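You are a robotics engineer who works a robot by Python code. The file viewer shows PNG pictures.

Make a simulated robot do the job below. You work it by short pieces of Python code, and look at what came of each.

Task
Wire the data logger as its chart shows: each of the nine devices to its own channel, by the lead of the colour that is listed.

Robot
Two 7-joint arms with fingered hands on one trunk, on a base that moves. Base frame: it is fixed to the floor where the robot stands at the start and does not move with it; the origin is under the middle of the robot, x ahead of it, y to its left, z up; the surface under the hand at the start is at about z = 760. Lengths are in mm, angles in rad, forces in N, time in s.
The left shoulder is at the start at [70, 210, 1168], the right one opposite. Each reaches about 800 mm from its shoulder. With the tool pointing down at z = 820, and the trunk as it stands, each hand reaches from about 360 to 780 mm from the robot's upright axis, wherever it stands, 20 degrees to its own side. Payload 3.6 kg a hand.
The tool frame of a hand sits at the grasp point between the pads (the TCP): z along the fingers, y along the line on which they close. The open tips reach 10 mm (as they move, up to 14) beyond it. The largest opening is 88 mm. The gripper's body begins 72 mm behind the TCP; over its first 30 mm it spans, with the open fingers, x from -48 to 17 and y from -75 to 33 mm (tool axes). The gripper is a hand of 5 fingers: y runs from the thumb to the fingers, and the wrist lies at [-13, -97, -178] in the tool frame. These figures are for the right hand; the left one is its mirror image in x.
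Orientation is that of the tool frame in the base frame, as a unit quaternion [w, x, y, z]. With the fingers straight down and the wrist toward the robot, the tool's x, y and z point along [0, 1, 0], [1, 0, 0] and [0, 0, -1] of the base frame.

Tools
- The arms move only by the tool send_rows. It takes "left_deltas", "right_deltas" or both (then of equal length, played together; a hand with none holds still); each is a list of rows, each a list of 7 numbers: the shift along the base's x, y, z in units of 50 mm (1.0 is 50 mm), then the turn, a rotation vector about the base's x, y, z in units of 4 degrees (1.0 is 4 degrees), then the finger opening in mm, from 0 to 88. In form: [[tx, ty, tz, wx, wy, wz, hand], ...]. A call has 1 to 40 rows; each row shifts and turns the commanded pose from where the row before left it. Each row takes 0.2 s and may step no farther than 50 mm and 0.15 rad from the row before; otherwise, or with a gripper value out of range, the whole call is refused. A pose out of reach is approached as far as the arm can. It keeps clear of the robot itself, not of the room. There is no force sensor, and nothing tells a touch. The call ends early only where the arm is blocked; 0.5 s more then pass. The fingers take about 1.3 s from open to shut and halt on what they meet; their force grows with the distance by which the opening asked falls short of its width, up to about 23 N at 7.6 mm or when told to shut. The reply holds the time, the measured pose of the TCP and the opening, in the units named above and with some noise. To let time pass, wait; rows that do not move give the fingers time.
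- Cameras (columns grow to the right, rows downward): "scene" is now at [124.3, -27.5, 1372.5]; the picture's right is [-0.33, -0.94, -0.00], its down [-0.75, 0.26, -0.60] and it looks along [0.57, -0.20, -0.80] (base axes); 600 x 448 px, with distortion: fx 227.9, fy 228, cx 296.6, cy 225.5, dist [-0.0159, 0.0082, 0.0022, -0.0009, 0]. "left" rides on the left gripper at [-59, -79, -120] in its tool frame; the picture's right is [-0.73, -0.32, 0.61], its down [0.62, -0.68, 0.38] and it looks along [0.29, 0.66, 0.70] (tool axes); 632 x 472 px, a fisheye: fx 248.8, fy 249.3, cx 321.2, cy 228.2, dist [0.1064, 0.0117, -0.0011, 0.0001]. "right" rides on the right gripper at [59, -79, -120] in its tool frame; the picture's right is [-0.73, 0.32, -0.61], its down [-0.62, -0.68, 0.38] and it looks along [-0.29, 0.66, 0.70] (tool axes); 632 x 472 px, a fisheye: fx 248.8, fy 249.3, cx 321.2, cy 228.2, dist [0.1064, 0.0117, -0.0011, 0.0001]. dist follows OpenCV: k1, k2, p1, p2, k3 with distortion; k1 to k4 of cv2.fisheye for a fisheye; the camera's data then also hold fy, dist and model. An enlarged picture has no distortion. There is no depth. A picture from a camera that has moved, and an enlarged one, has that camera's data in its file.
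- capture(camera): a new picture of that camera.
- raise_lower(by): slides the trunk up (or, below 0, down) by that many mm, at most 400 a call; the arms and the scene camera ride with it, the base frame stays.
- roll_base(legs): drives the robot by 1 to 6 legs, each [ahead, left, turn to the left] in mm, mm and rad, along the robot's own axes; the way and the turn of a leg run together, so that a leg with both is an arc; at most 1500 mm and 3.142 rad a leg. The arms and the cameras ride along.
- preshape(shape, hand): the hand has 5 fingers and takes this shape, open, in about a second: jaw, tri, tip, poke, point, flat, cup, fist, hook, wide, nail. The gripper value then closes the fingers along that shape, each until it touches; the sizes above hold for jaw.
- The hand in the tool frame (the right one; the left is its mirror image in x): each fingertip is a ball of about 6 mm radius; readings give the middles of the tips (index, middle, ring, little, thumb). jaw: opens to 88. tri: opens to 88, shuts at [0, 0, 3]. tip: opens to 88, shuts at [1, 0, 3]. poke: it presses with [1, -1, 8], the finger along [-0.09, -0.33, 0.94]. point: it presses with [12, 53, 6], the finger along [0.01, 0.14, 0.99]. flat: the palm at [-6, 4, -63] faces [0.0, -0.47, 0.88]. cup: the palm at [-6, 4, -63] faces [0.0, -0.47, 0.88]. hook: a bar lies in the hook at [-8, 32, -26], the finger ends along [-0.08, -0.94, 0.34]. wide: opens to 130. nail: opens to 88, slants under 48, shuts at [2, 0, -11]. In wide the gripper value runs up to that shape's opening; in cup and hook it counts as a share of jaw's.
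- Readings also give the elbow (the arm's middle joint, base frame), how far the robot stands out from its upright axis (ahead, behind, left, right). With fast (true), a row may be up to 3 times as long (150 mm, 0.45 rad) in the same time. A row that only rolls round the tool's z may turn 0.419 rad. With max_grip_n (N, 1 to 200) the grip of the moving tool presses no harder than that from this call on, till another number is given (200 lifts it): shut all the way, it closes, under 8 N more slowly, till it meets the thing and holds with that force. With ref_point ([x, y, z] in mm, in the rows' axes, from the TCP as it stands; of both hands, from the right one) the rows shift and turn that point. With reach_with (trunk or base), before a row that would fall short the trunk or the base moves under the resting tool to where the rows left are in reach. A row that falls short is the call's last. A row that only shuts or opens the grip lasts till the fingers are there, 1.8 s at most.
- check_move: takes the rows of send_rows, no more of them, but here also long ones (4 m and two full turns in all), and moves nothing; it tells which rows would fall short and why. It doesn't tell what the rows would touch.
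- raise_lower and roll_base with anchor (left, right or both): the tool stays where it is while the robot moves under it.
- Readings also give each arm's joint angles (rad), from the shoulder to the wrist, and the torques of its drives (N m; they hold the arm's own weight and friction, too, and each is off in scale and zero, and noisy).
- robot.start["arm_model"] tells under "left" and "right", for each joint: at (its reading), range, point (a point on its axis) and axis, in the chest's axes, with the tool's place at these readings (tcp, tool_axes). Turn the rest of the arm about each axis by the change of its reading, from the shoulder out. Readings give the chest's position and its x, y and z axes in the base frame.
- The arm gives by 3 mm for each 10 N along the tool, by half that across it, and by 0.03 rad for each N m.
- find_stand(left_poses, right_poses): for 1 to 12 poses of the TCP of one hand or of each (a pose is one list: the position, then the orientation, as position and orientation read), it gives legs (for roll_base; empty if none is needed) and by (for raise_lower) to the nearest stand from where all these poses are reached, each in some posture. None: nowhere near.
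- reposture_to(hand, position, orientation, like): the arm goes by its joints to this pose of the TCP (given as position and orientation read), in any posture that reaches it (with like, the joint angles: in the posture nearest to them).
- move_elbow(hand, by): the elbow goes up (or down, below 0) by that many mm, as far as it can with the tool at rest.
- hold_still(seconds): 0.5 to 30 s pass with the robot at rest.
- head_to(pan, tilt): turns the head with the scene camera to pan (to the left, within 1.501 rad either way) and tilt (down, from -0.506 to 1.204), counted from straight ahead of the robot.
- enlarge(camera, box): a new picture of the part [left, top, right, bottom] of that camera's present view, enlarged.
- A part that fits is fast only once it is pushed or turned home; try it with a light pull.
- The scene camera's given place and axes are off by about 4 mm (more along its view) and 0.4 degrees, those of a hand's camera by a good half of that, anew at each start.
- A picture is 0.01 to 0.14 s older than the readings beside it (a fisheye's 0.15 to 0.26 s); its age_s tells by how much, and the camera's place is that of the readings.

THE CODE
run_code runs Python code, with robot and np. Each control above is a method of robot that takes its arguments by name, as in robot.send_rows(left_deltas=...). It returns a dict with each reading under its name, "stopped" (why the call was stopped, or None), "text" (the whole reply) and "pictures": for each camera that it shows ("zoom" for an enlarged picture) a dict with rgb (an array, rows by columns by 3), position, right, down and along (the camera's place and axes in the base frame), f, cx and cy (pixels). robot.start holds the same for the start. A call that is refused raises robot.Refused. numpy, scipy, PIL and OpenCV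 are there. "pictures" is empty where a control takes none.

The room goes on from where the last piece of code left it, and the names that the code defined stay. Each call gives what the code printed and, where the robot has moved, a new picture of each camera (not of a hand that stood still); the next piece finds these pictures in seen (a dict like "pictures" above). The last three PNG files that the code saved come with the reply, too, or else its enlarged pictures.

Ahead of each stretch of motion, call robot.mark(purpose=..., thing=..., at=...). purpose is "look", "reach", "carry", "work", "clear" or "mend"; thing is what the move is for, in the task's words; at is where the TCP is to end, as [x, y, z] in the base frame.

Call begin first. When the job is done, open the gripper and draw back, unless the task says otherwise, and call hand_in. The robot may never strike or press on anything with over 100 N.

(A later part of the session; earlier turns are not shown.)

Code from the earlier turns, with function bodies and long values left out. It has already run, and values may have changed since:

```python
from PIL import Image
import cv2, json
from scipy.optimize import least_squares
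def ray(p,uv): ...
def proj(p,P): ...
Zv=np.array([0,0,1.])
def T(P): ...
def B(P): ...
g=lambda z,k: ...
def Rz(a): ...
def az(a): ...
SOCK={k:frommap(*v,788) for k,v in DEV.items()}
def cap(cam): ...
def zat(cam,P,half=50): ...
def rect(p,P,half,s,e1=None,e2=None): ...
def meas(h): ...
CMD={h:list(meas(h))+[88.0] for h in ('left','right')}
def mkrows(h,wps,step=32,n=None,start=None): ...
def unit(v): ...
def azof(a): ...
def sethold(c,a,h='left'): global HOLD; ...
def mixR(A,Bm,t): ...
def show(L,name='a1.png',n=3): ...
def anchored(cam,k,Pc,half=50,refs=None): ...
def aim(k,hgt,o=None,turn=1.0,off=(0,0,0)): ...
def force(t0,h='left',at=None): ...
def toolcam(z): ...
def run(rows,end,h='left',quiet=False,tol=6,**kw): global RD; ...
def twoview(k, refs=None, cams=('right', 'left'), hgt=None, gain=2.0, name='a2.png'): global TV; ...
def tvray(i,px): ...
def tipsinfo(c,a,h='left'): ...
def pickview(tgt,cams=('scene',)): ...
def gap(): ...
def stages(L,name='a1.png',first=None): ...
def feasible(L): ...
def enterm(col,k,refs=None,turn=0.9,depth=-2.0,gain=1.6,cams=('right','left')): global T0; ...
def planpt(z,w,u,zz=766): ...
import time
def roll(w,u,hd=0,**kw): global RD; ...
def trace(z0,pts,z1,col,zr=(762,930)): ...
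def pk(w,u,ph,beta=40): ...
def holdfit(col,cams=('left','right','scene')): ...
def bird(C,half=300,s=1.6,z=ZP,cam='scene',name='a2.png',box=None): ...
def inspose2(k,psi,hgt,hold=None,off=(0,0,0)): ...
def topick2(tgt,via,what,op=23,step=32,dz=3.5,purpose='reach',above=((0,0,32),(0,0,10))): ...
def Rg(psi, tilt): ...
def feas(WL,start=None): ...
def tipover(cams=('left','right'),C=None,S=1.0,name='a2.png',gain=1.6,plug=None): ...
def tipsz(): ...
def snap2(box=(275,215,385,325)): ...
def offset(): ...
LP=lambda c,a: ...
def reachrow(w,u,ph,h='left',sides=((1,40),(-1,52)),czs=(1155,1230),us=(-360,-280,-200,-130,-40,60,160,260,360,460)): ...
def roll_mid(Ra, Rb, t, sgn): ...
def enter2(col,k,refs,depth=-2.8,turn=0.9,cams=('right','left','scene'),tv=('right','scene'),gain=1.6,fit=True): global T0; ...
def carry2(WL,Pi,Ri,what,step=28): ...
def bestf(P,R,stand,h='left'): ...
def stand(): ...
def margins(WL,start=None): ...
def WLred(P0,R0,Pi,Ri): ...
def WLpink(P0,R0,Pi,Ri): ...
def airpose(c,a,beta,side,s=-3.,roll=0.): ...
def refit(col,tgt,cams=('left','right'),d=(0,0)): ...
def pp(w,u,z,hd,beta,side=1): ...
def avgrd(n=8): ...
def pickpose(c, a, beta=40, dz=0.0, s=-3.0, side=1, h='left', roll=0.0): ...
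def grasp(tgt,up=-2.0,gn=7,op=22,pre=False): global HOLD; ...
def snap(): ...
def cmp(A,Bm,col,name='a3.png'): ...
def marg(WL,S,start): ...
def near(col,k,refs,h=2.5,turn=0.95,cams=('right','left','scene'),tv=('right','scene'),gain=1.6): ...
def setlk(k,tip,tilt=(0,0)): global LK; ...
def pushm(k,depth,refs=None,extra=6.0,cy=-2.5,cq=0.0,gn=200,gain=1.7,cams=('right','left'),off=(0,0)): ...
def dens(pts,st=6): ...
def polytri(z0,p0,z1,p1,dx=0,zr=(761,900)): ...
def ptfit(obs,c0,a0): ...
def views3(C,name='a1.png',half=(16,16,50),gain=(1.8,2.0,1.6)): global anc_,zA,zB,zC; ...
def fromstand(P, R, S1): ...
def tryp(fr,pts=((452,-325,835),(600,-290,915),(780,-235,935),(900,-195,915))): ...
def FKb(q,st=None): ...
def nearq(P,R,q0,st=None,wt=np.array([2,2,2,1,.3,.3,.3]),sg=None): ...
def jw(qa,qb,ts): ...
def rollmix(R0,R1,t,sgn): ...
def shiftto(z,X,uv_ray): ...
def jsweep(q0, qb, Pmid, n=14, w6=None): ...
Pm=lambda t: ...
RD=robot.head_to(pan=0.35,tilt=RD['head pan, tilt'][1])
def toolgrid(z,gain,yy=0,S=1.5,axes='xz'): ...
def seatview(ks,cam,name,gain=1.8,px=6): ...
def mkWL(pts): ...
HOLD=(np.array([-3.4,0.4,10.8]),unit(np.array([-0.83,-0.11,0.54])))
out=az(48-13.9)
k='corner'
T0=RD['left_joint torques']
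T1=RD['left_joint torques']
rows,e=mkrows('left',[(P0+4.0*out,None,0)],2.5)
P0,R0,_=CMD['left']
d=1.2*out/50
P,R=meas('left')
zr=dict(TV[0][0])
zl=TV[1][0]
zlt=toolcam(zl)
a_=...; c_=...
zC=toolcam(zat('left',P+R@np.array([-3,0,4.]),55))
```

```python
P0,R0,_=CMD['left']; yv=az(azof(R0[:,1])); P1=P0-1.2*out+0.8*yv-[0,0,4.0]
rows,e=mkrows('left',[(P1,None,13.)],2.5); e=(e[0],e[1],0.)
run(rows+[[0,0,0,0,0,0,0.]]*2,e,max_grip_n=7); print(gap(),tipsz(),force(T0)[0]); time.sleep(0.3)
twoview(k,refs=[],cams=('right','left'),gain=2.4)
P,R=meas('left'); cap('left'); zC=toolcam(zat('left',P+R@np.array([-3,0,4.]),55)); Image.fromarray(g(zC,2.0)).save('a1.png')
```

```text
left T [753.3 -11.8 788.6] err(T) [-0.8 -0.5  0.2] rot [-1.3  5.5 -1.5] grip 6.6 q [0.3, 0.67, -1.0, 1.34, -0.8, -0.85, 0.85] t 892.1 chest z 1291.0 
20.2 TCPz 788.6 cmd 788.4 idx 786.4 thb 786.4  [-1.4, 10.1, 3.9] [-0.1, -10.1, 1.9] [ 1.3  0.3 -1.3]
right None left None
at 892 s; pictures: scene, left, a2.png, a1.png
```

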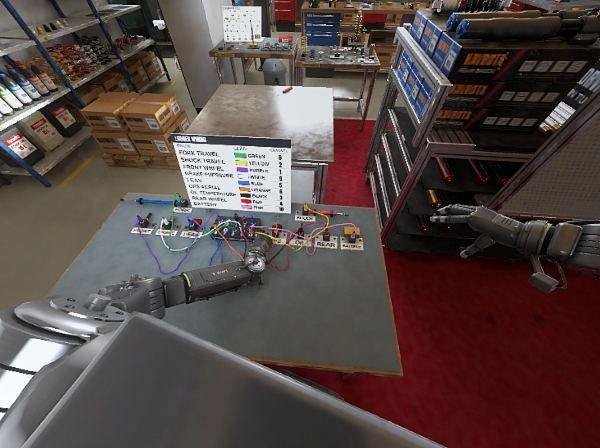

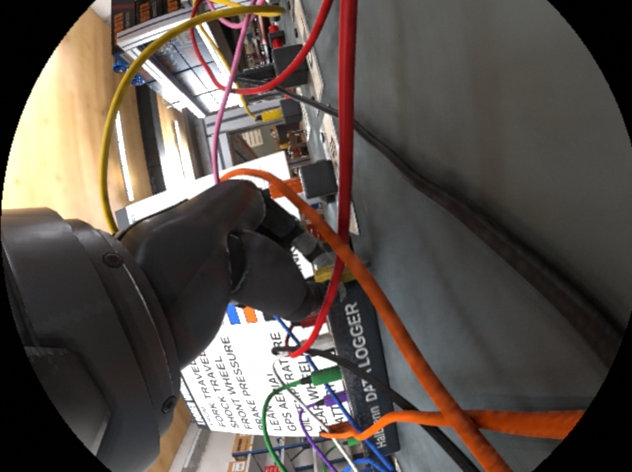

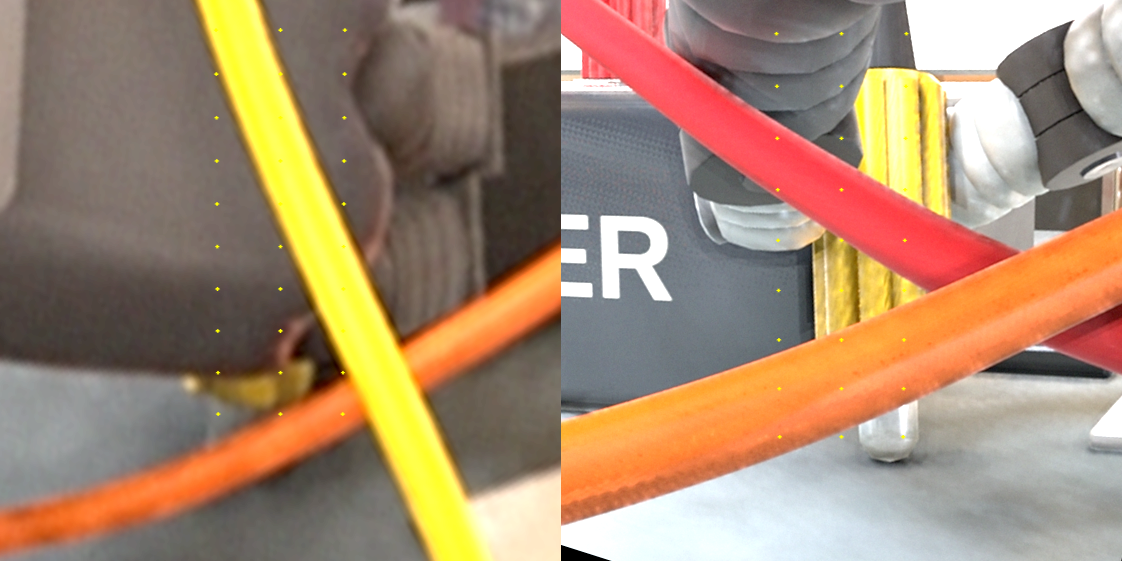

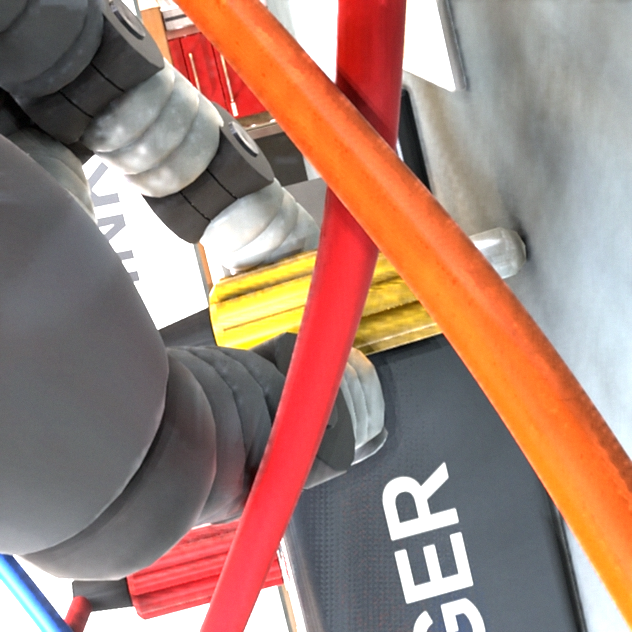

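```python
def ptfit2(obs,c0,a0,wy=1.5,y0=0.5):
    P,R=meas('left'); ft=np.array(RD['left_fingertips']); m=(ft[0]+ft[4])/2
    def f(x):
        a=unit(a0+x[3]*e1+x[4]*e2); c=c0+x[:3]; r=[]
        for z,s,uv,w in obs:
            X=c+s*a; r+=list(w*(proj(z,X)-np.array(uv))*((X-z['position'])@z['along'])/z['f'])
        ct=R.T@(c-P); at=R.T@a; X=ct+((m-ct)@at)*at
        return np.r_[r,wy*(X[1]-m[1]-y0),x[:3]/8,x[3:]/0.5]
    e1=unit(np.cross(a0,[1,0,0])); e2=np.cross(a0,e1); o=least_squares(f,np.zeros(5)); print(np.round(o.fun[:-5],1)); return c0+o.x[:3],unit(a0+o.x[3]*e1+o.x[4]*e2)
def pinch():
    ft=np.array(RD['left_fingertips']); m=(ft[0]+ft[4])/2; c,a=HOLD; X=c+((m-c)@a)*a; d=unit(np.cross([0,1.,0],a)); d*=np.sign(d[2]); print('pinch: out %.1f  y %.1f  s %.1f gap %.1f'%((X-m)@d,(X-m)[1],(m-c)@a,gap()))
P,R=meas('left'); zr=dict(TV[0][0]); zr['position']=zr['position']+B([-0.5,-0.2,-0.7]); zlt=toolcam(TV[1][0])
obs=[(zr,13,tvray(0,(245,376))[1],1),(zlt,-13,tvray(1,(878-561,72))[1],0.7),(zlt,20.5,tvray(1,(888-561,434))[1],1),(zlt,5,tvray(1,(884-561,280))[1],0.0)]
for wy in (0,1.5):
    c_,a_=ptfit2(obs,P+R@np.array([-5,0,5.]),R@unit(np.array([-0.92,0,0.39])),wy=wy); sethold(c_,a_); pinch(); print('tip',T(c_+23*a_),'top',T(c_-12*a_),T(a_)*100)
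```

```text
[-0.1  0.3  0.   0.1 -0.2  0.2 -0.   0.   0. ]
hold c [-4.9  0.1  3.6] a [-90.1 -16.6  40.1] alpha 66.0
pinch: out -1.0  y 0.8  s -4.0 gap 20.2
tip [750.6 -13.8 759.9] top [755.9 -11.1 794.4] [-15.2  -7.9 -98.5]
[-0.1  0.3 -0.   0.1 -0.2  0.2 -0.   0.   0. ]
hold c [-5.  -0.1  3.4] a [-89.4 -15.3  42.2] alpha 64.7
pinch: out -1.4  y 0.5  s -4.0 gap 20.2
tip [750.8 -13.7 759.9] top [755.3 -11.2 794.5] [-12.7  -7.3 -98.9]
at 892 s; pictures: none, as the robot has not moved
```

```python
P0,R0,_=CMD['left']; tl=np.r_[-a_[:2],0]; d=unit(tl); print(T(d))
Pa=P0-[0,0,1.6]; Pb=Pa-4.6*d
r1,e=mkrows('left',[(Pa,None,0)],3); r2,e=mkrows('left',[(Pb,None,0)],2.5,start=e)
k=2; RF=[2,7]
Hh=(np.array([-4.0,0,4.0]),unit(np.array([-0.85,-0.12,0.52]))); Pi,Ri=inspose2(2,-39,8,hold=Hh)
WL=[(Pb+B([-2,-2,25]),R0,0),(Pb+B([2,6,92]),R0,0),(B([786,52,906]),mixR(R0,Ri,0.6),0),(Pi+B([-6,-10,68]),Ri,0),(Pi+B([0,0,42]),Ri,0)]
assert feas([(Pb,R0,0)]+WL)[0]
r3,e=mkrows('left',WL,28,start=e)
robot.mark(purpose='carry',thing='yellow plug to channel 2',at=[float(x) for x in Pi])
run(r1+r2+[[0,0,0,0,0,0,0.]]+r3,e); print(gap(),tipsz()); time.sleep(0.3)
P,R=meas('left'); C=P+R@np.array([-10,0,8.])
cap('right'); zB,b2=anchored('right',2,C-[0,0,15],half=22,refs=[7]); cap('left'); zC=toolcam(zat('left',C,55)); print(b2)
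cap('scene'); zS=zat('scene',C,45)
show([g(zB,2.0),g(zC,1.6),g(zS,1.5)],'a1.png')
```

```text
[0.9 0.5 0. ]
left T [829.7 118.5 872.5] err(T) [-0.7 -0.1  0.5] rot [0.7 0.9 3.4] grip 5.9 q [0.37, 0.92, -0.86, 1.33, -0.6, -0.64, 0.77] t 895.8 chest z 1290.6 
19.5 TCPz 872.5 cmd 872.0 idx 870.5 thb 870.6  [-1.4, 10.1, 3.9] [0.2, -9.4, 1.9]
None
at 896 s; pictures: scene, left, a1.png
```

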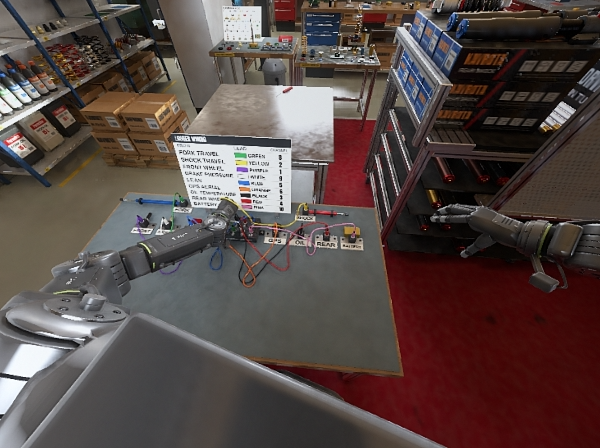

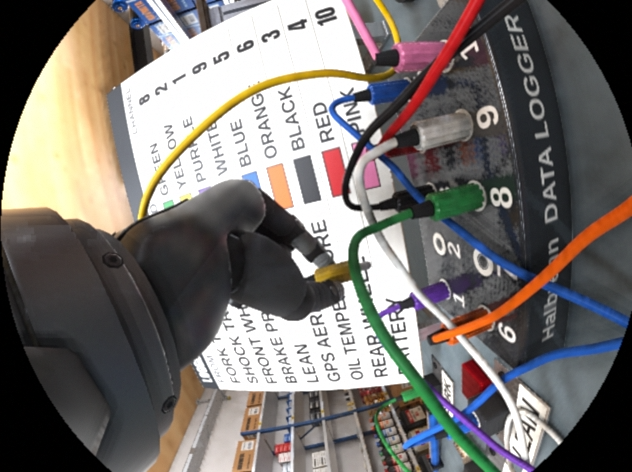

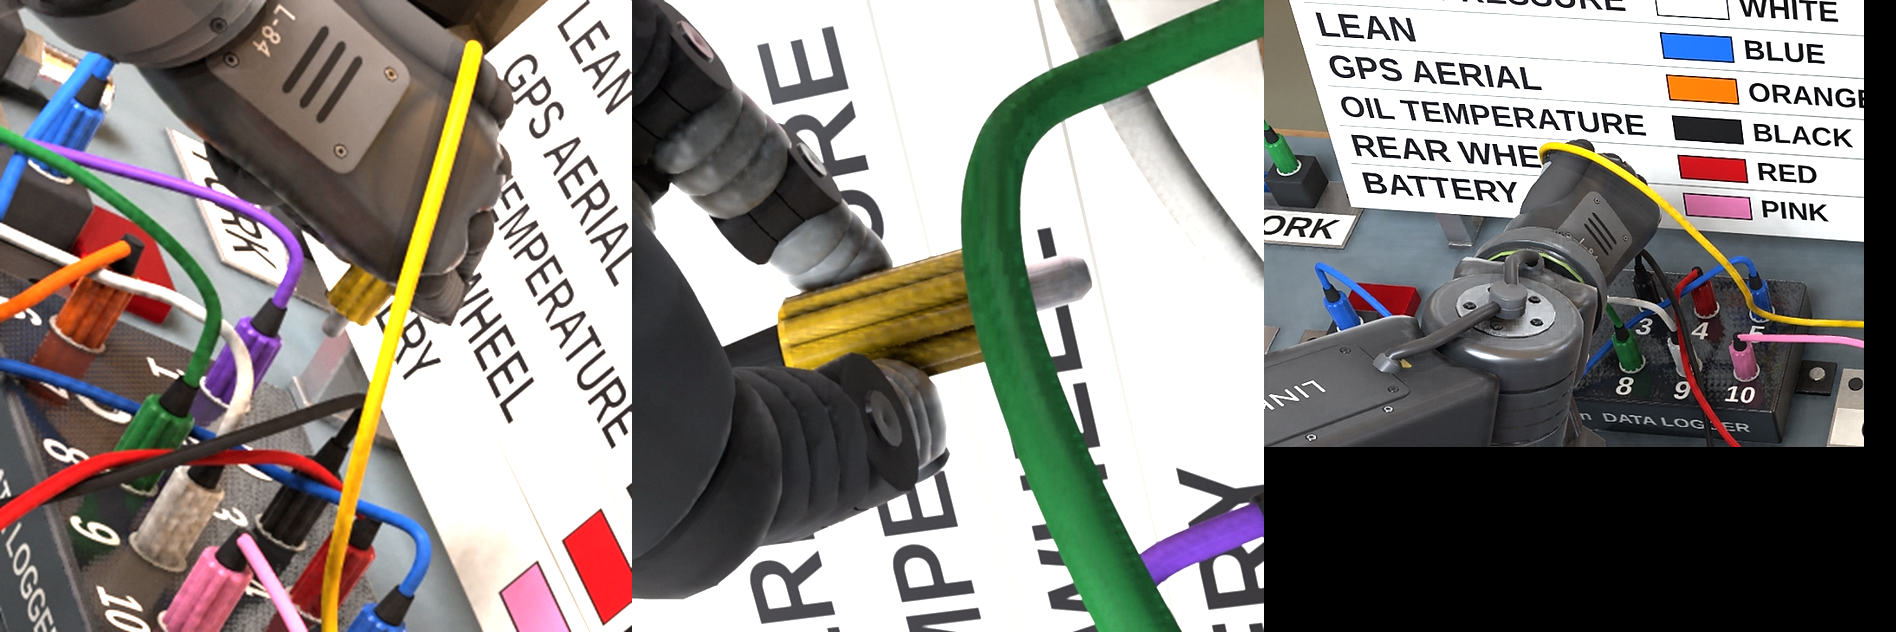

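```python
print([(kk,proj(zB,SOCK[kk]).round().tolist()) for kk in (1,2,6,7,8,9,10)])
zr=dict(zB); zr['position']=zB['position']+B([-0.5,-0.2,-0.7]); print([(kk,proj(zr,SOCK[kk]).round().tolist()) for kk in (6,8,9)])
cap('left'); zl2,b=anchored('left',2,SOCK[2],half=40,refs=[7]); print(b)
obs=[(zr,20.5,(335,325),1),(zr,13,(351,304),0.7),(zC,20.5,(436,279),1),(zC,-13,(153,333),0.7)]
for wy in (0,1.5):
    c_,a_=ptfit2(obs,P+R@Hh[0],R@Hh[1],wy=wy); sethold(c_,a_); pinch(); print('tip',T(c_+23*a_-SOCK[2]),T(a_)*100)
HM=[((0,11,3.5),7),((-2,22,-8),8),((-1.5,29,-16),8),((-1,36,-24),8),((-2,38,-45),8),((-4,33,-60),10),((-1,-9,3),7.5),((-3,-14,-10),9),((-4,-18,-20),9),((-5,-22,-30),9),((-8,-30,-50),14),((-8,-35,-68),15),((-1,-10,-72),12),((-1,10,-72),12),((-1,22,-68),12),((5,-25,-92),24)]
def clearance(P,R):
    out={}
    for kk in (1,3,4,6,8,9):
        best=(99,None)
        for X,r in HM:
            d=P+R@np.array(X,float)-SOCK[kk]; rho=np.hypot(*d[:2])
            for rr,top in ((6.5,26.4),(3.4,36.4)):
                dist=np.hypot(max(rho-rr,0),max(d[2]-top,0))-r
                if dist<best[0]: best=(round(dist,1),X)
        out[kk]=best
    return out
for psi in (-45,-39,-33):
    for al in (None,55):
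        H=HOLD if al is None else (HOLD[0],unit(np.array([-np.sin(np.radians(al)),HOLD[1][1]*0.5,np.cos(np.radians(al))])))
        Pq,Rq=inspose2(2,psi,-9.6,hold=H); cl=clearance(Pq,Rq); print(psi,al,{kk:cl[kk] for kk in (3,8,9)})
```

```text
[(1, [220.0, 398.0]), (2, [247.0, 466.0]), (6, [72.0, 338.0]), (7, [98.0, 408.0]), (8, [125.0, 480.0]), (9, [153.0, 556.0]), (10, [182.0, 635.0])]
[(6, [75.0, 336.0]), (8, [128.0, 479.0]), (9, [156.0, 554.0])]
(2, array([-0.1, -0.5, -0.3]), np.float64(7.683487291003307))
[-0.7  0.8 -0.2  1.6 -1.1  1.1 -0.7  0.4  0. ]
hold c [-3.1  3.   5.6] a [-87.3 -29.2  39.1] alpha 65.9
pinch: out 1.4  y 3.4  s -2.5 gap 19.5
tip [-2.2 -0.3 51.4] [-21.6   1.6 -97.6]
[-0.2  1.1 -0.9  1.4 -1.   1.3 -1.   0.5  0.1]
hold c [-4.9  0.5  2. ] a [-77.6 -15.6  61.2] alpha 51.7
pinch: out -3.4  y 0.6  s -2.8 gap 19.5
tip [-0.8  0.5 51. ] [  4.3  11.5 -99.2]
-45 None {3: (np.float64(-1.2), (-1, 36, -24)), 8: (np.float64(12.5), (-8, -30, -50)), 9: (np.float64(23.2), (-1, 22, -68))}
-45 55 {3: (np.float64(-2.3), (-1.5, 29, -16)), 8: (np.float64(10.1), (-1, -10, -72)), 9: (np.float64(18.2), (-1, 22, -68))}
-39 None {3: (np.float64(2.0), (-1.5, 29, -16)), 8: (np.float64(7.4), (-8, -30, -50)), 9: (np.float64(22.9), (-1, 10, -72))}
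-39 55 {3: (np.float64(0.7), (-1.5, 29, -16)), 8: (np.float64(4.7), (-8, -30, -50)), 9: (np.float64(18.0), (-1, 10, -72))}
-33 None {3: (np.float64(4.7), (-1.5, 29, -16)), 8: (np.float64(1.7), (-8, -30, -50)), 9: (np.float64(22.7), (-1, 10, -72))}
-33 55 {3: (np.float64(3.8), (-1.5, 29, -16)), 8: (np.float64(-1.0), (-8, -30, -50)), 9: (np.float64(18.7), (-1, 10, -72))}
at 896 s; pictures: 2835_zoom.png
```

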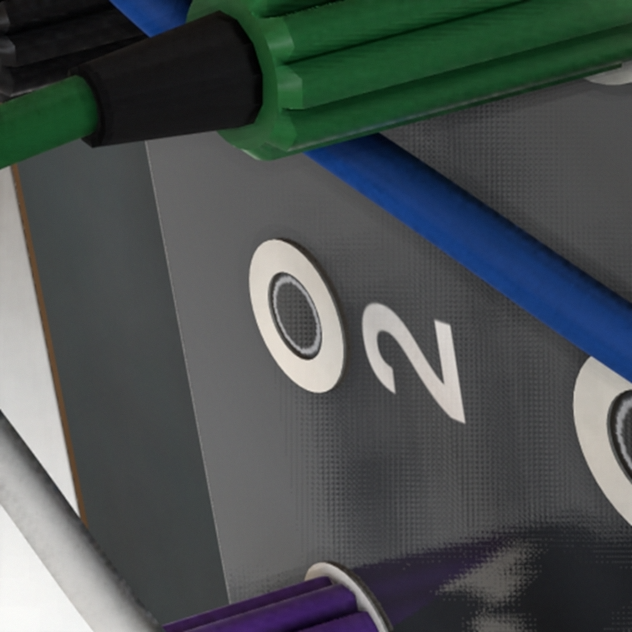

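```python
cap('right'); zB=zat('right',B([815,115,822]),20)
im=cv2.resize(g(zB,1.8),None,fx=2,fy=2,interpolation=cv2.INTER_CUBIC)
for kk in (1,2,6,7,8,9,3):
    for t in np.linspace(0,2*np.pi,28):
        uv=proj(zB,SOCK[kk]+7.8*np.array([np.cos(t),np.sin(t),0]))*2+0.5; cv2.circle(im,(int(uv[0]),int(uv[1])),1,(0,255,255),-1)
Image.fromarray(im).save('a1.png')
```

```text
at 896 s; pictures: a1.png
```

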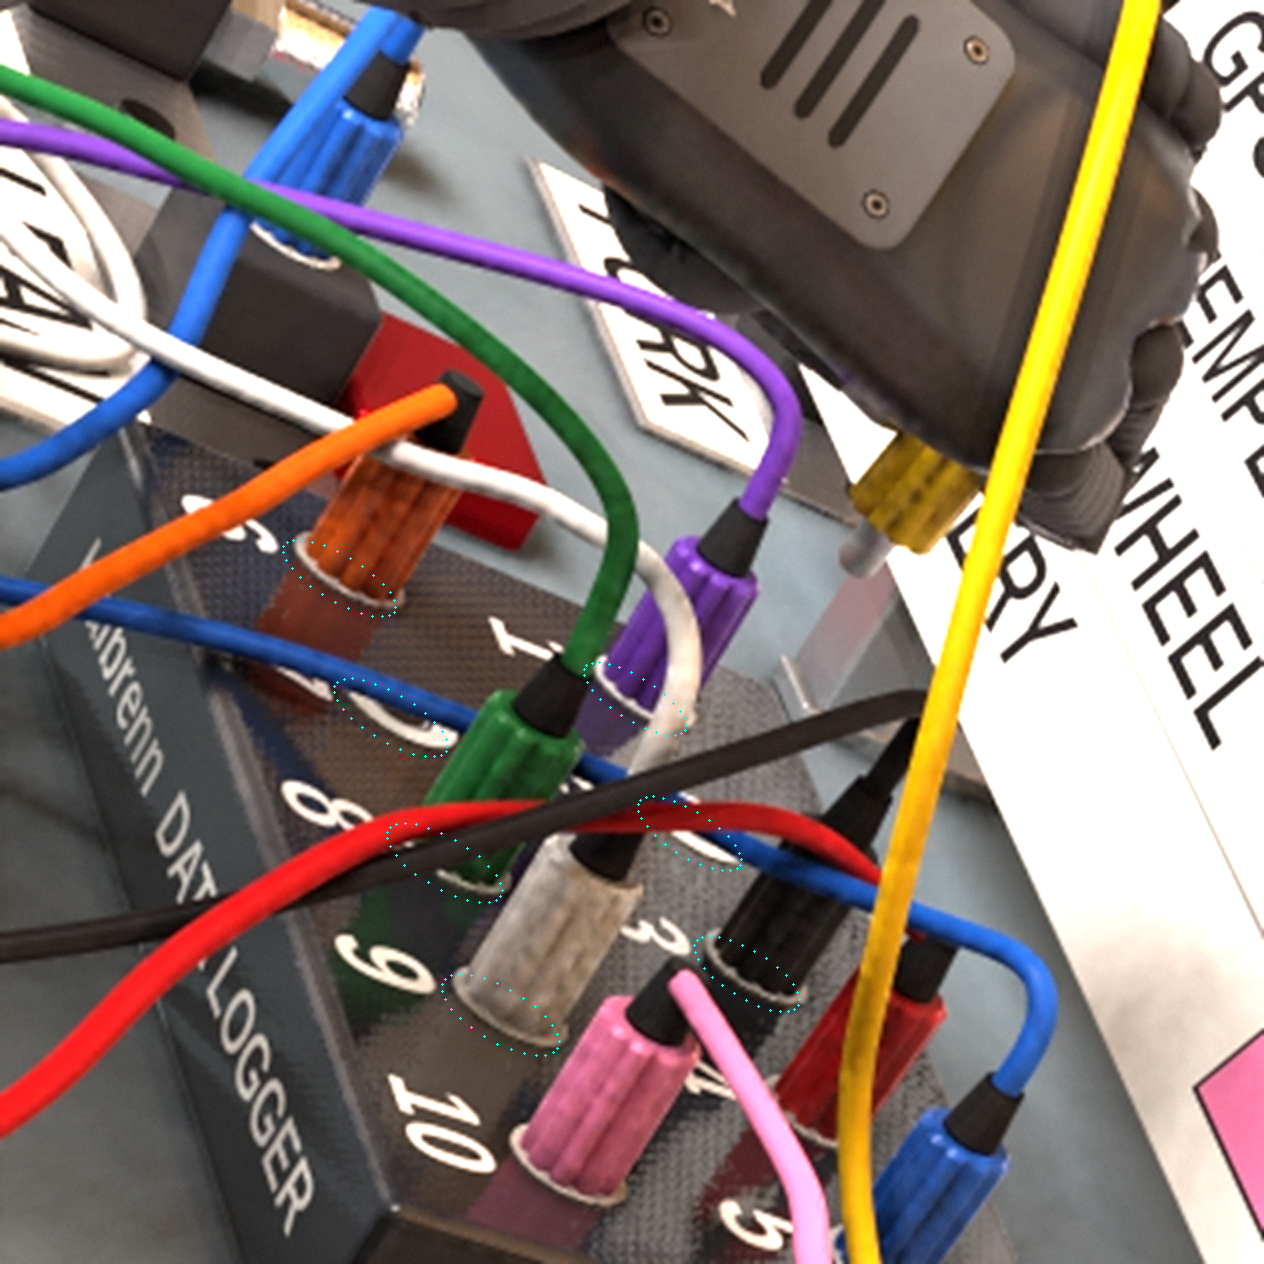

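```python
uv=proj(zB,SOCK[3])+[4.5,-3.5]; zr,e=shiftto(zB,SOCK[3],ray(zB,uv)); print(e)
obs=[(zr,20.5,(429,278),1),(zr,13,(449,256),0.7),(zC,20.5,(436,279),1),(zC,-13,(153,333),0.7)]
for wy in (0,0.5,1.5):
    c_,a_=ptfit2(obs,P+R@Hh[0],R@Hh[1],wy=wy); sethold(c_,a_); pinch(); print('tip',T(c_+23*a_-SOCK[2]),T(a_)*100)
z0=zat('left',C,55); print(T(toolcam(z0)['position']-z0['position']),np.degrees(np.arccos(toolcam(z0)['along']@z0['along'])))
tipover(cams=('left',),plug=(c_,a_),gain=1.5)
```

```text
[-0.8 -0.4 -1.4]
[-0.1  0.1 -0.5  1.3 -0.6  0.5 -0.4  0.3  0. ]
hold c [-4.   2.7  5.1] a [-88.2 -29.4  36.9] alpha 67.3
pinch: out 0.8  y 3.3  s -3.1 gap 19.5
tip [-3.2 -1.1 50.9] [-23.1  -0.1 -97.3]
[ 0.1  0.3 -0.9  1.1 -0.4  0.6 -0.7  0.5  0.6]
hold c [-4.7  1.4  3.3] a [-84.6 -22.2  48.4] alpha 60.2
pinch: out -1.7  y 1.8  s -3.4 gap 19.5
tip [-2.6 -0.7 50.6] [-10.    4.3 -99.4]
[ 0.3  0.4 -1.2  1.1 -0.4  0.7 -0.8  0.5  0.3]
hold c [-5.3  0.4  2. ] a [-80.9 -17.3  56.1] alpha 55.3
pinch: out -3.4  y 0.7  s -3.3 gap 19.5
tip [-2.  -0.5 50.6] [ -0.8   7.8 -99.7]
[-0.4 -0.8  0.6] 0.22545411326432782
at 896 s; pictures: a2.png
```

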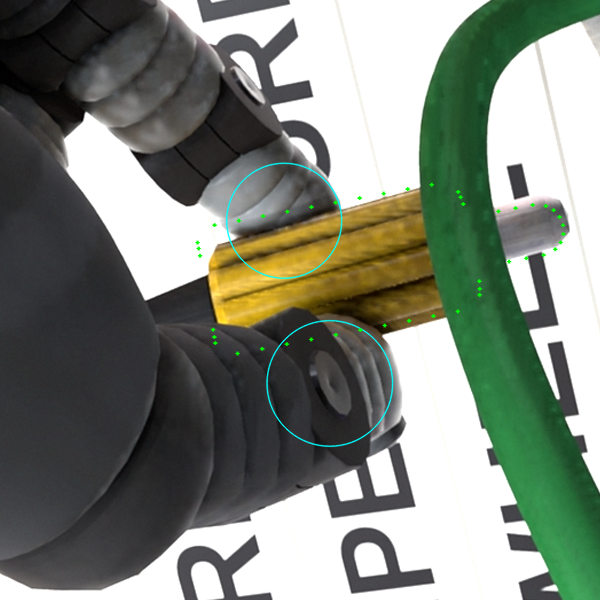

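```python
setlk(k,(-2.5,-0.6,50.6),(-9,4.5))
Pn,Rn=aim(k,5.0,turn=0.6); tipw=SOCK[2]+[0,0,5.]; D=Rz(2.0); Pn=tipw+D@(Pn-tipw); Rn=D@Rn
print('psi %.1f'%(azof(Rn[:,1])+13.9),clearance(Pn-[0,0,14.6],Rn))
WL=[(Pn+[0,0,18],Rn,0),(Pn,Rn,0)]; assert feas(WL+[(Pn-[0,0,22],Rn,0)])[0]
rows,e=mkrows('left',WL,11); run(rows,e); print(gap(),tipsz()); time.sleep(0.3)
twoview(k,RF,cams=('right','left'),gain=2.2)
```

```text
hold c [-4.7  1.2  3.2] a [-84.4 -21.5  49.2] alpha 59.8
psi -37.1 {1: (np.float64(13.2), (-1, -9, 3)), 3: (np.float64(0.6), (-1.5, 29, -16)), 4: (np.float64(8.0), (-4, 33, -60)), 6: (np.float64(25.5), (-4, -18, -20)), 8: (np.float64(0.5), (-8, -30, -50)), 9: (np.float64(12.6), (-1, 10, -72))}
left T [828.7 118.4 827.7] err(T) [-2.7 -1.6  1.4] rot [-6.1  8.6 -1.5] grip 6.0 q [0.35, 0.77, -0.81, 1.1, -0.9, -0.58, 1.03] t 897.8 chest z 1291.9 
19.5 TCPz 827.7 cmd 826.3 idx 826.3 thb 825.2  [-1.4, 10.1, 3.9] [0.2, -9.4, 1.9]
right None left None
at 898 s; pictures: scene, left, a2.png
```

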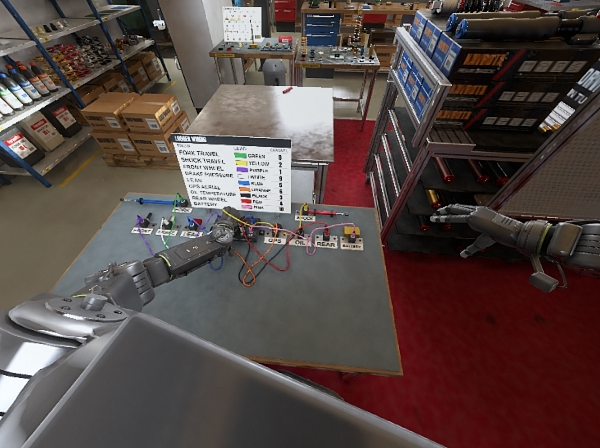

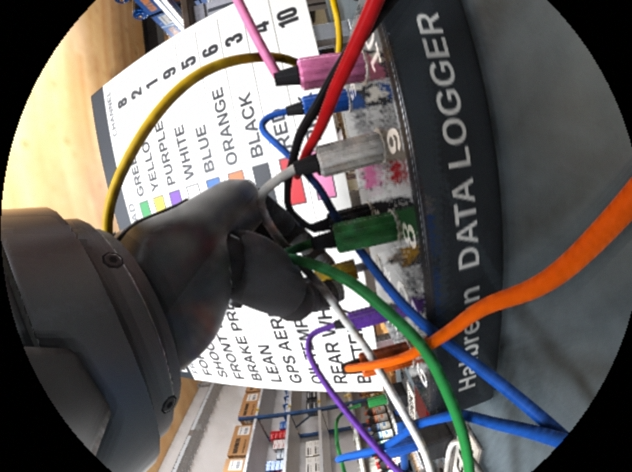

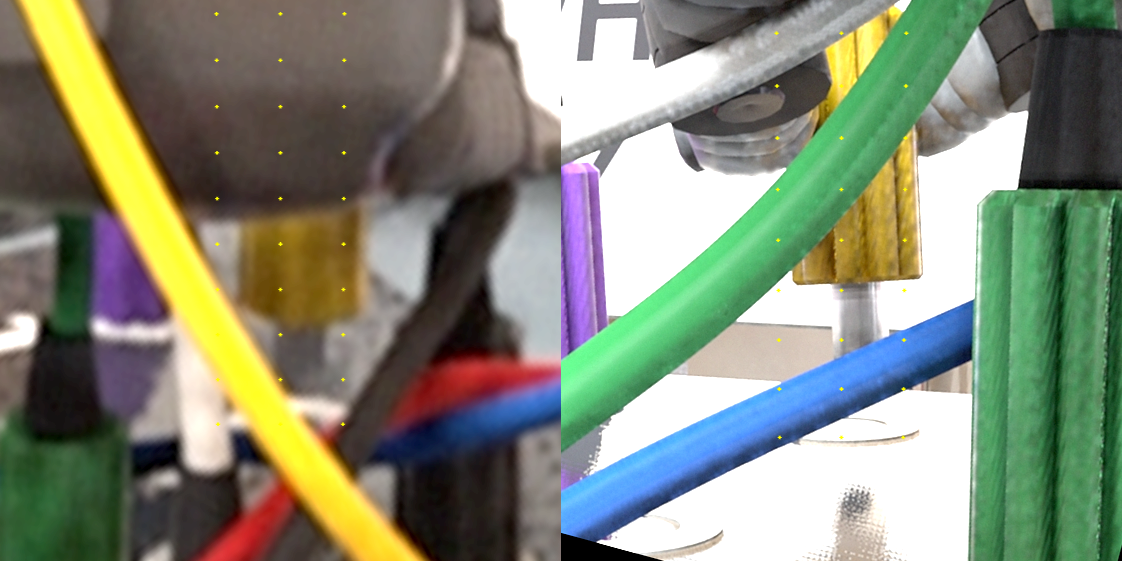

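```python
def nearview(k,cams=('right','left'),gains=(2.0,1.0),half=18,px=18,hgt=8,name='a2.png'):
    global NV
    ims=[]; NV=[]
    for cam,gn_ in zip(cams,gains):
        cap(cam); z=zat(cam,SOCK[k]+[0,0,hgt],26)
        v=unit(SOCK[k]-z['position']); n=unit(np.cross(v,Zv)); up=unit(np.cross(n,v)); C=SOCK[k]+[0,0,hgt]
        im=(255*np.clip(rect(z,C,half,px,n,-up)/255*gn_,0,1)**0.8).astype(np.uint8); NV.append((z,C,n,up,half,px))
        for t in np.linspace(0,2*np.pi,24):
            X=SOCK[k]+7.8*np.array([np.cos(t),np.sin(t),0]); d=X-z['position']; X=z['position']+d*((C-z['position'])@v)/(d@v); cv2.circle(im,(int((half+(X-C)@n)*px),int((half-(X-C)@up)*px)),1,(0,255,255),-1)
        print(cam,'az %.0f el %.0f'%(azof(v)+13.9,-np.degrees(np.arcsin(v[2]))),end='; ')
        ims.append(im)
    print(); show(ims,name)
nearview(2)
```

```text
right az 62 el 26; left az 22 el 11;
at 898 s; pictures: a2.png
```

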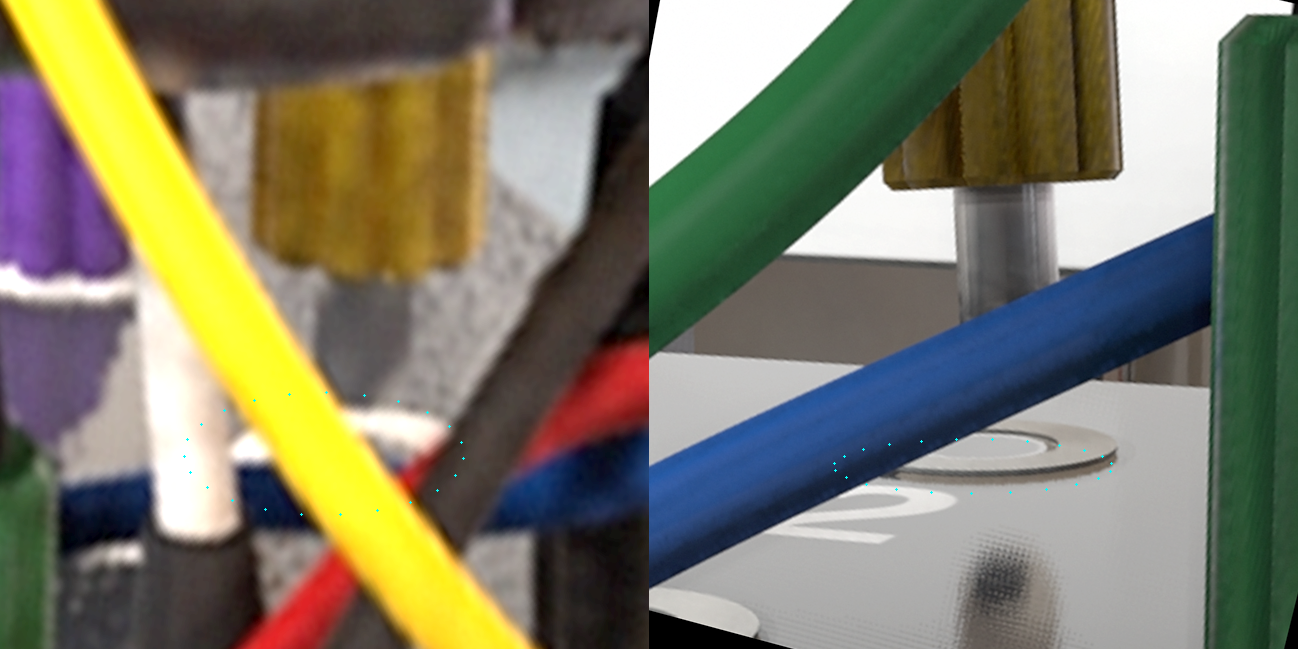

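```python
T0=RD['left_joint torques']; P0,R0,_=CMD['left']
robot.mark(purpose='work',thing='yellow plug into channel 2',at=[float(x) for x in P0+B([1.3,2.5,-16])])
rows,e=mkrows('left',[(P0+B([1.4,2.6,-2.0]),None,0),(P0+B([1.5,2.7,-5.2]),None,0)],3); run(rows,e); print(gap(),tipsz(),force(T0)[0]); time.sleep(0.3)
nearview(2)
```

```text
left T [831.  121.7 824.2] err(T) [-1.9 -1.   3.1] rot [-4.6  4.4 -1.2] grip 6.0 q [0.35, 0.76, -0.81, 1.07, -0.94, -0.57, 1.06] t 899.0 chest z 1292.0 
19.5 TCPz 824.2 cmd 821.1 idx 822.8 thb 821.7  [-1.4, 10.1, 3.9] [0.2, -9.4, 1.9] [-1.  -0.7 -0.8]
right az 62 el 26; left az 21 el 10;
at 899 s; pictures: scene, left, a2.png
```

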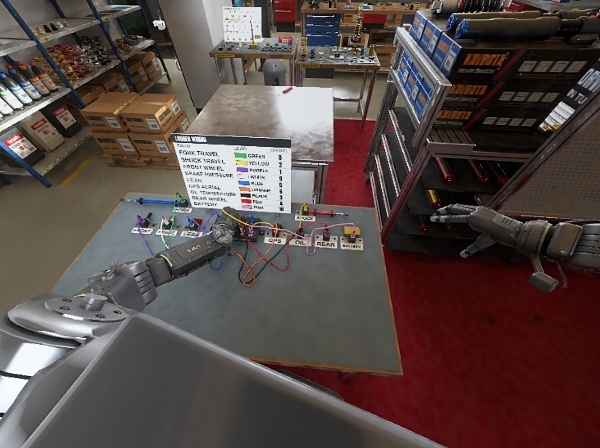

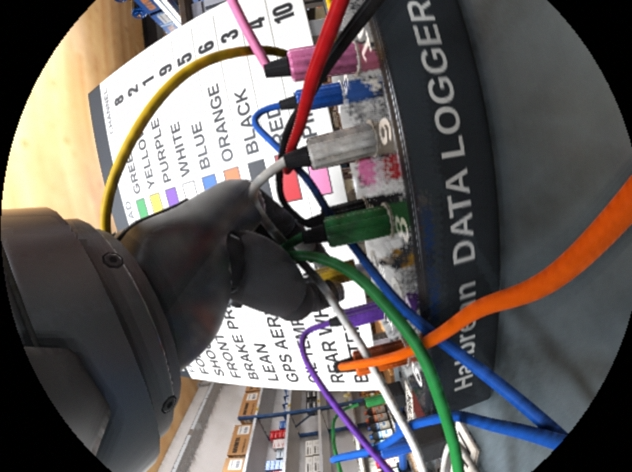

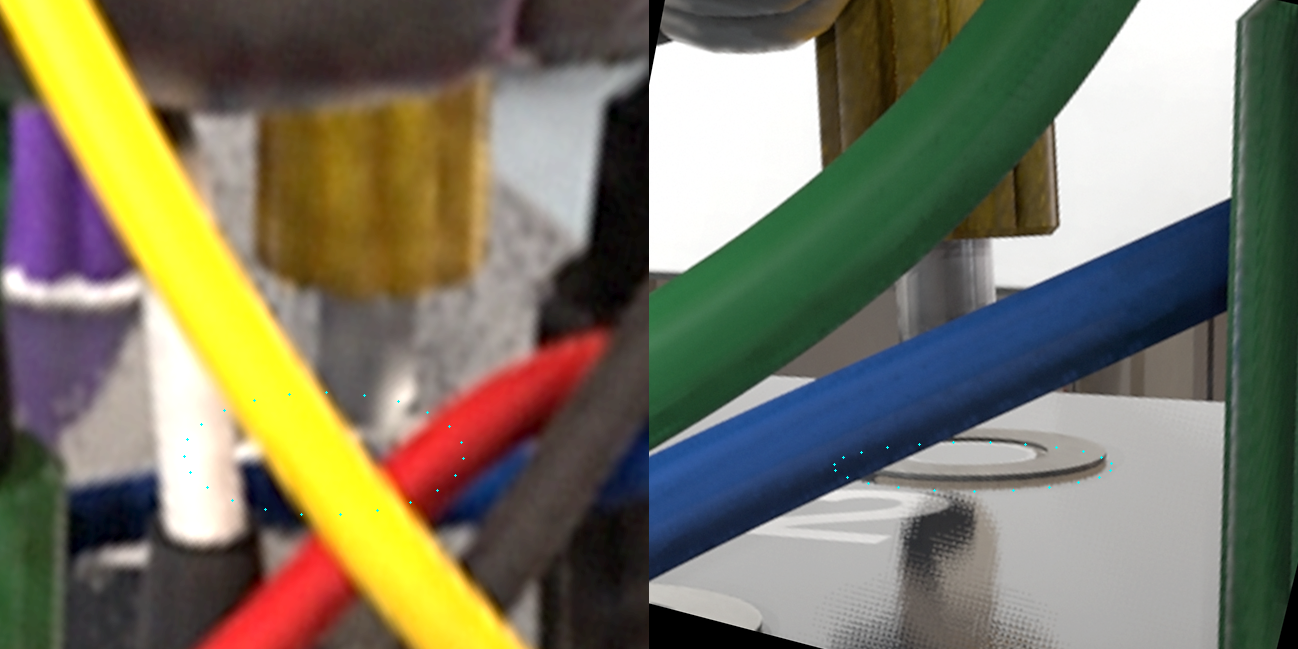

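```python
P0,R0,_=CMD['left']
rows,e=mkrows('left',[(P0+B([-0.4,-0.9,-2.0]),None,0),(P0+B([-0.4,-0.9,-7.0]),None,0)],3); run(rows,e); print(gap(),tipsz(),force(T0)[0]); time.sleep(0.3)
nearview(2,hgt=11)
```

```text
left T [831.2 122.5 819.6] err(T) [-1.3  0.7  5.5] rot [-15.1   7.2  -2. ] grip 6.0 q [0.36, 0.74, -0.8, 1.03, -0.98, -0.55, 1.1] t 900.3 chest z 1292.4 
21.1 TCPz 819.6 cmd 814.1 idx 818.3 thb 818.2  [-1.4, 10.1, 3.9] [2.0, -11.0, 2.1] [-3.4 -1.3 -7.7]
right az 62 el 26; left az 22 el 9;
at 900 s; pictures: scene, left, a2.png
```

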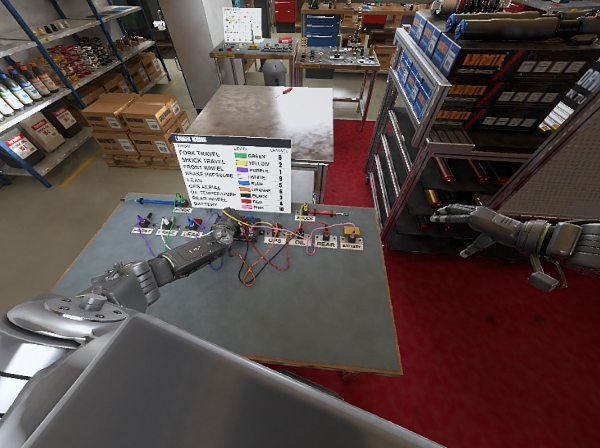

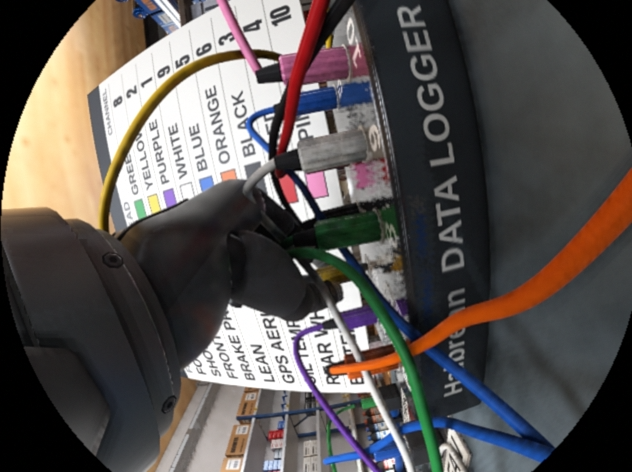

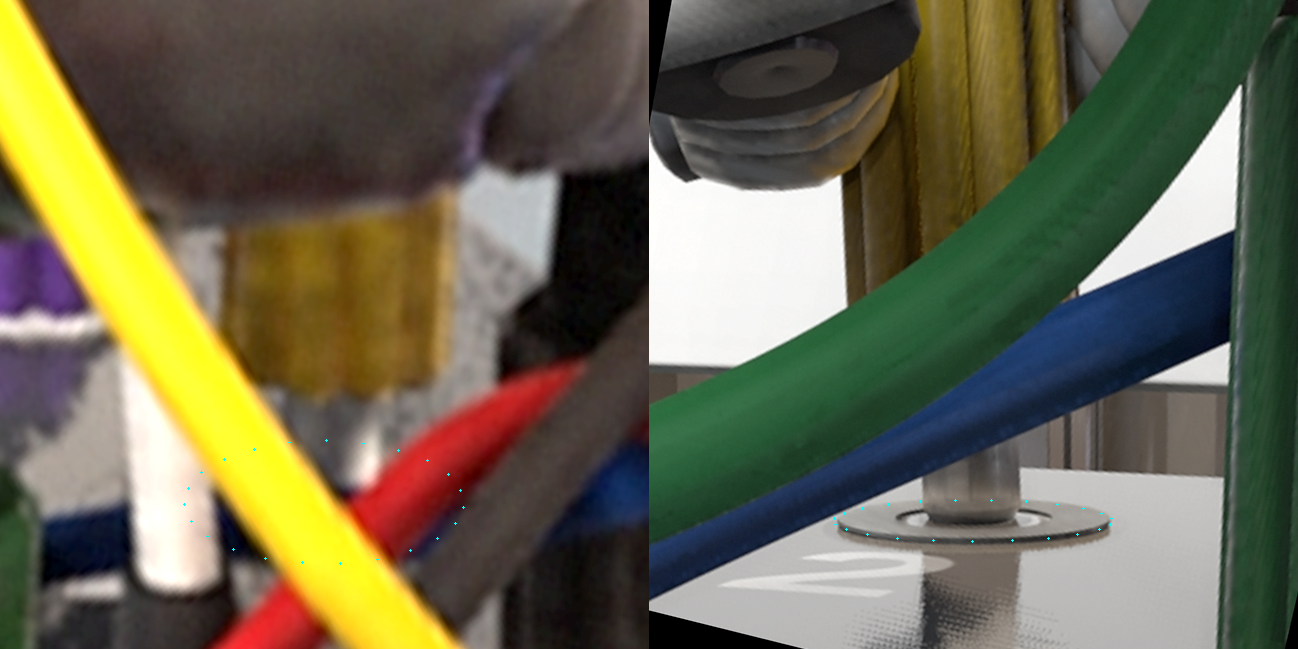

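```python
P0,R0,_=CMD['left']
rows,e=mkrows('left',[(P0+B([-0.8,-0.7,-0.8]),None,0),(P0+B([-1.9,-1.7,-6.0]),None,0)],2.2); run(rows,e,tol=14,max_grip_n=14); print(gap(),tipsz(),force(T0)[0]); time.sleep(0.3)
nearview(2,hgt=11)
```

```text
left T [830.8 119.3 818.4] err(T) [ 0.2 -0.8 10.3] rot [-21.9   4.9  -1.7] grip 6.4 q [0.36, 0.73, -0.8, 1.03, -0.99, -0.55, 1.11] t 901.9 chest z 1292.3 
19.3 TCPz 818.4 cmd 808.1 idx 818.4 thb 818.3  [0.1, 10.0, 3.9] [3.4, -9.3, 2.3] [ -7.4  -3.1 -10. ]
right az 62 el 26; left az 22 el 8;
at 902 s; pictures: scene, right, a2.png
```

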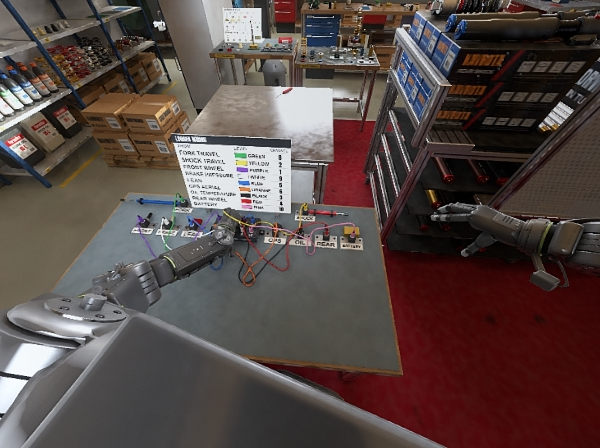

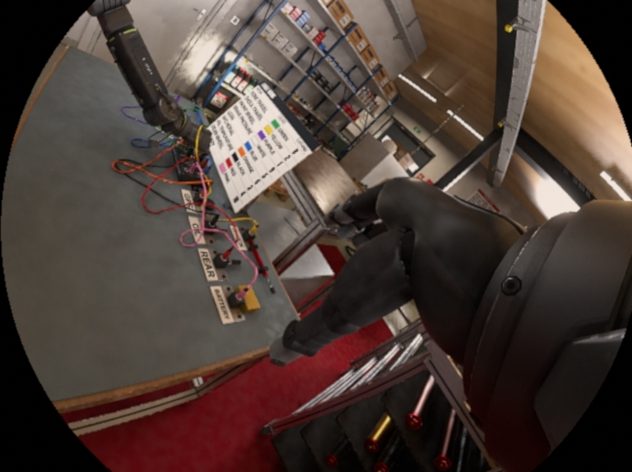

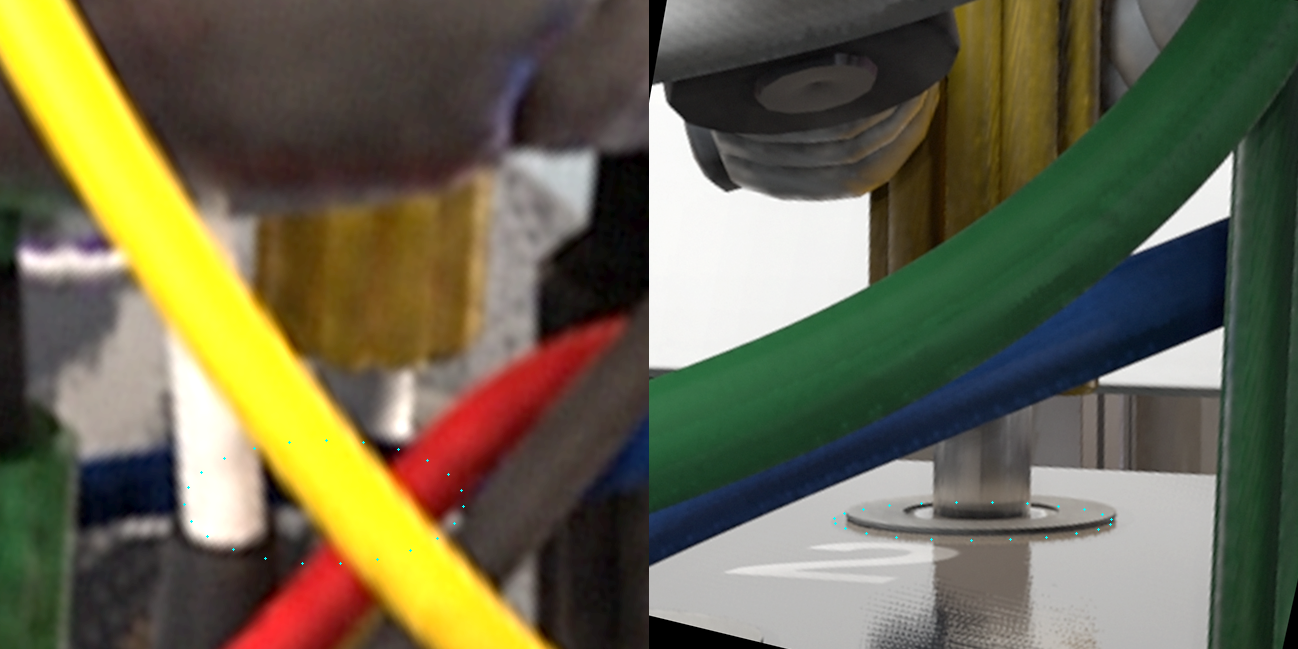

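```python
C=B([812,70,828]); cap('right'); zB=zat('right',C,14); cap('left'); zC=zat('left',C,75); cap('scene'); zS=zat('scene',C,14)
show([g(zB,2.0),g(zC,1.7),g(zS,1.8)],'a1.png'); P,R=meas('left'); print(clearance(P,R))
```

```text
{1: (np.float64(14.1), (-1, -9, 3)), 3: (np.float64(2.1), (-1.5, 29, -16)), 4: (np.float64(13.9), (-2, 38, -45)), 6: (np.float64(25.8), (-4, -18, -20)), 8: (np.float64(3.0), (-8, -30, -50)), 9: (np.float64(18.9), (-1, 10, -72))}
at 902 s; pictures: a1.png
```

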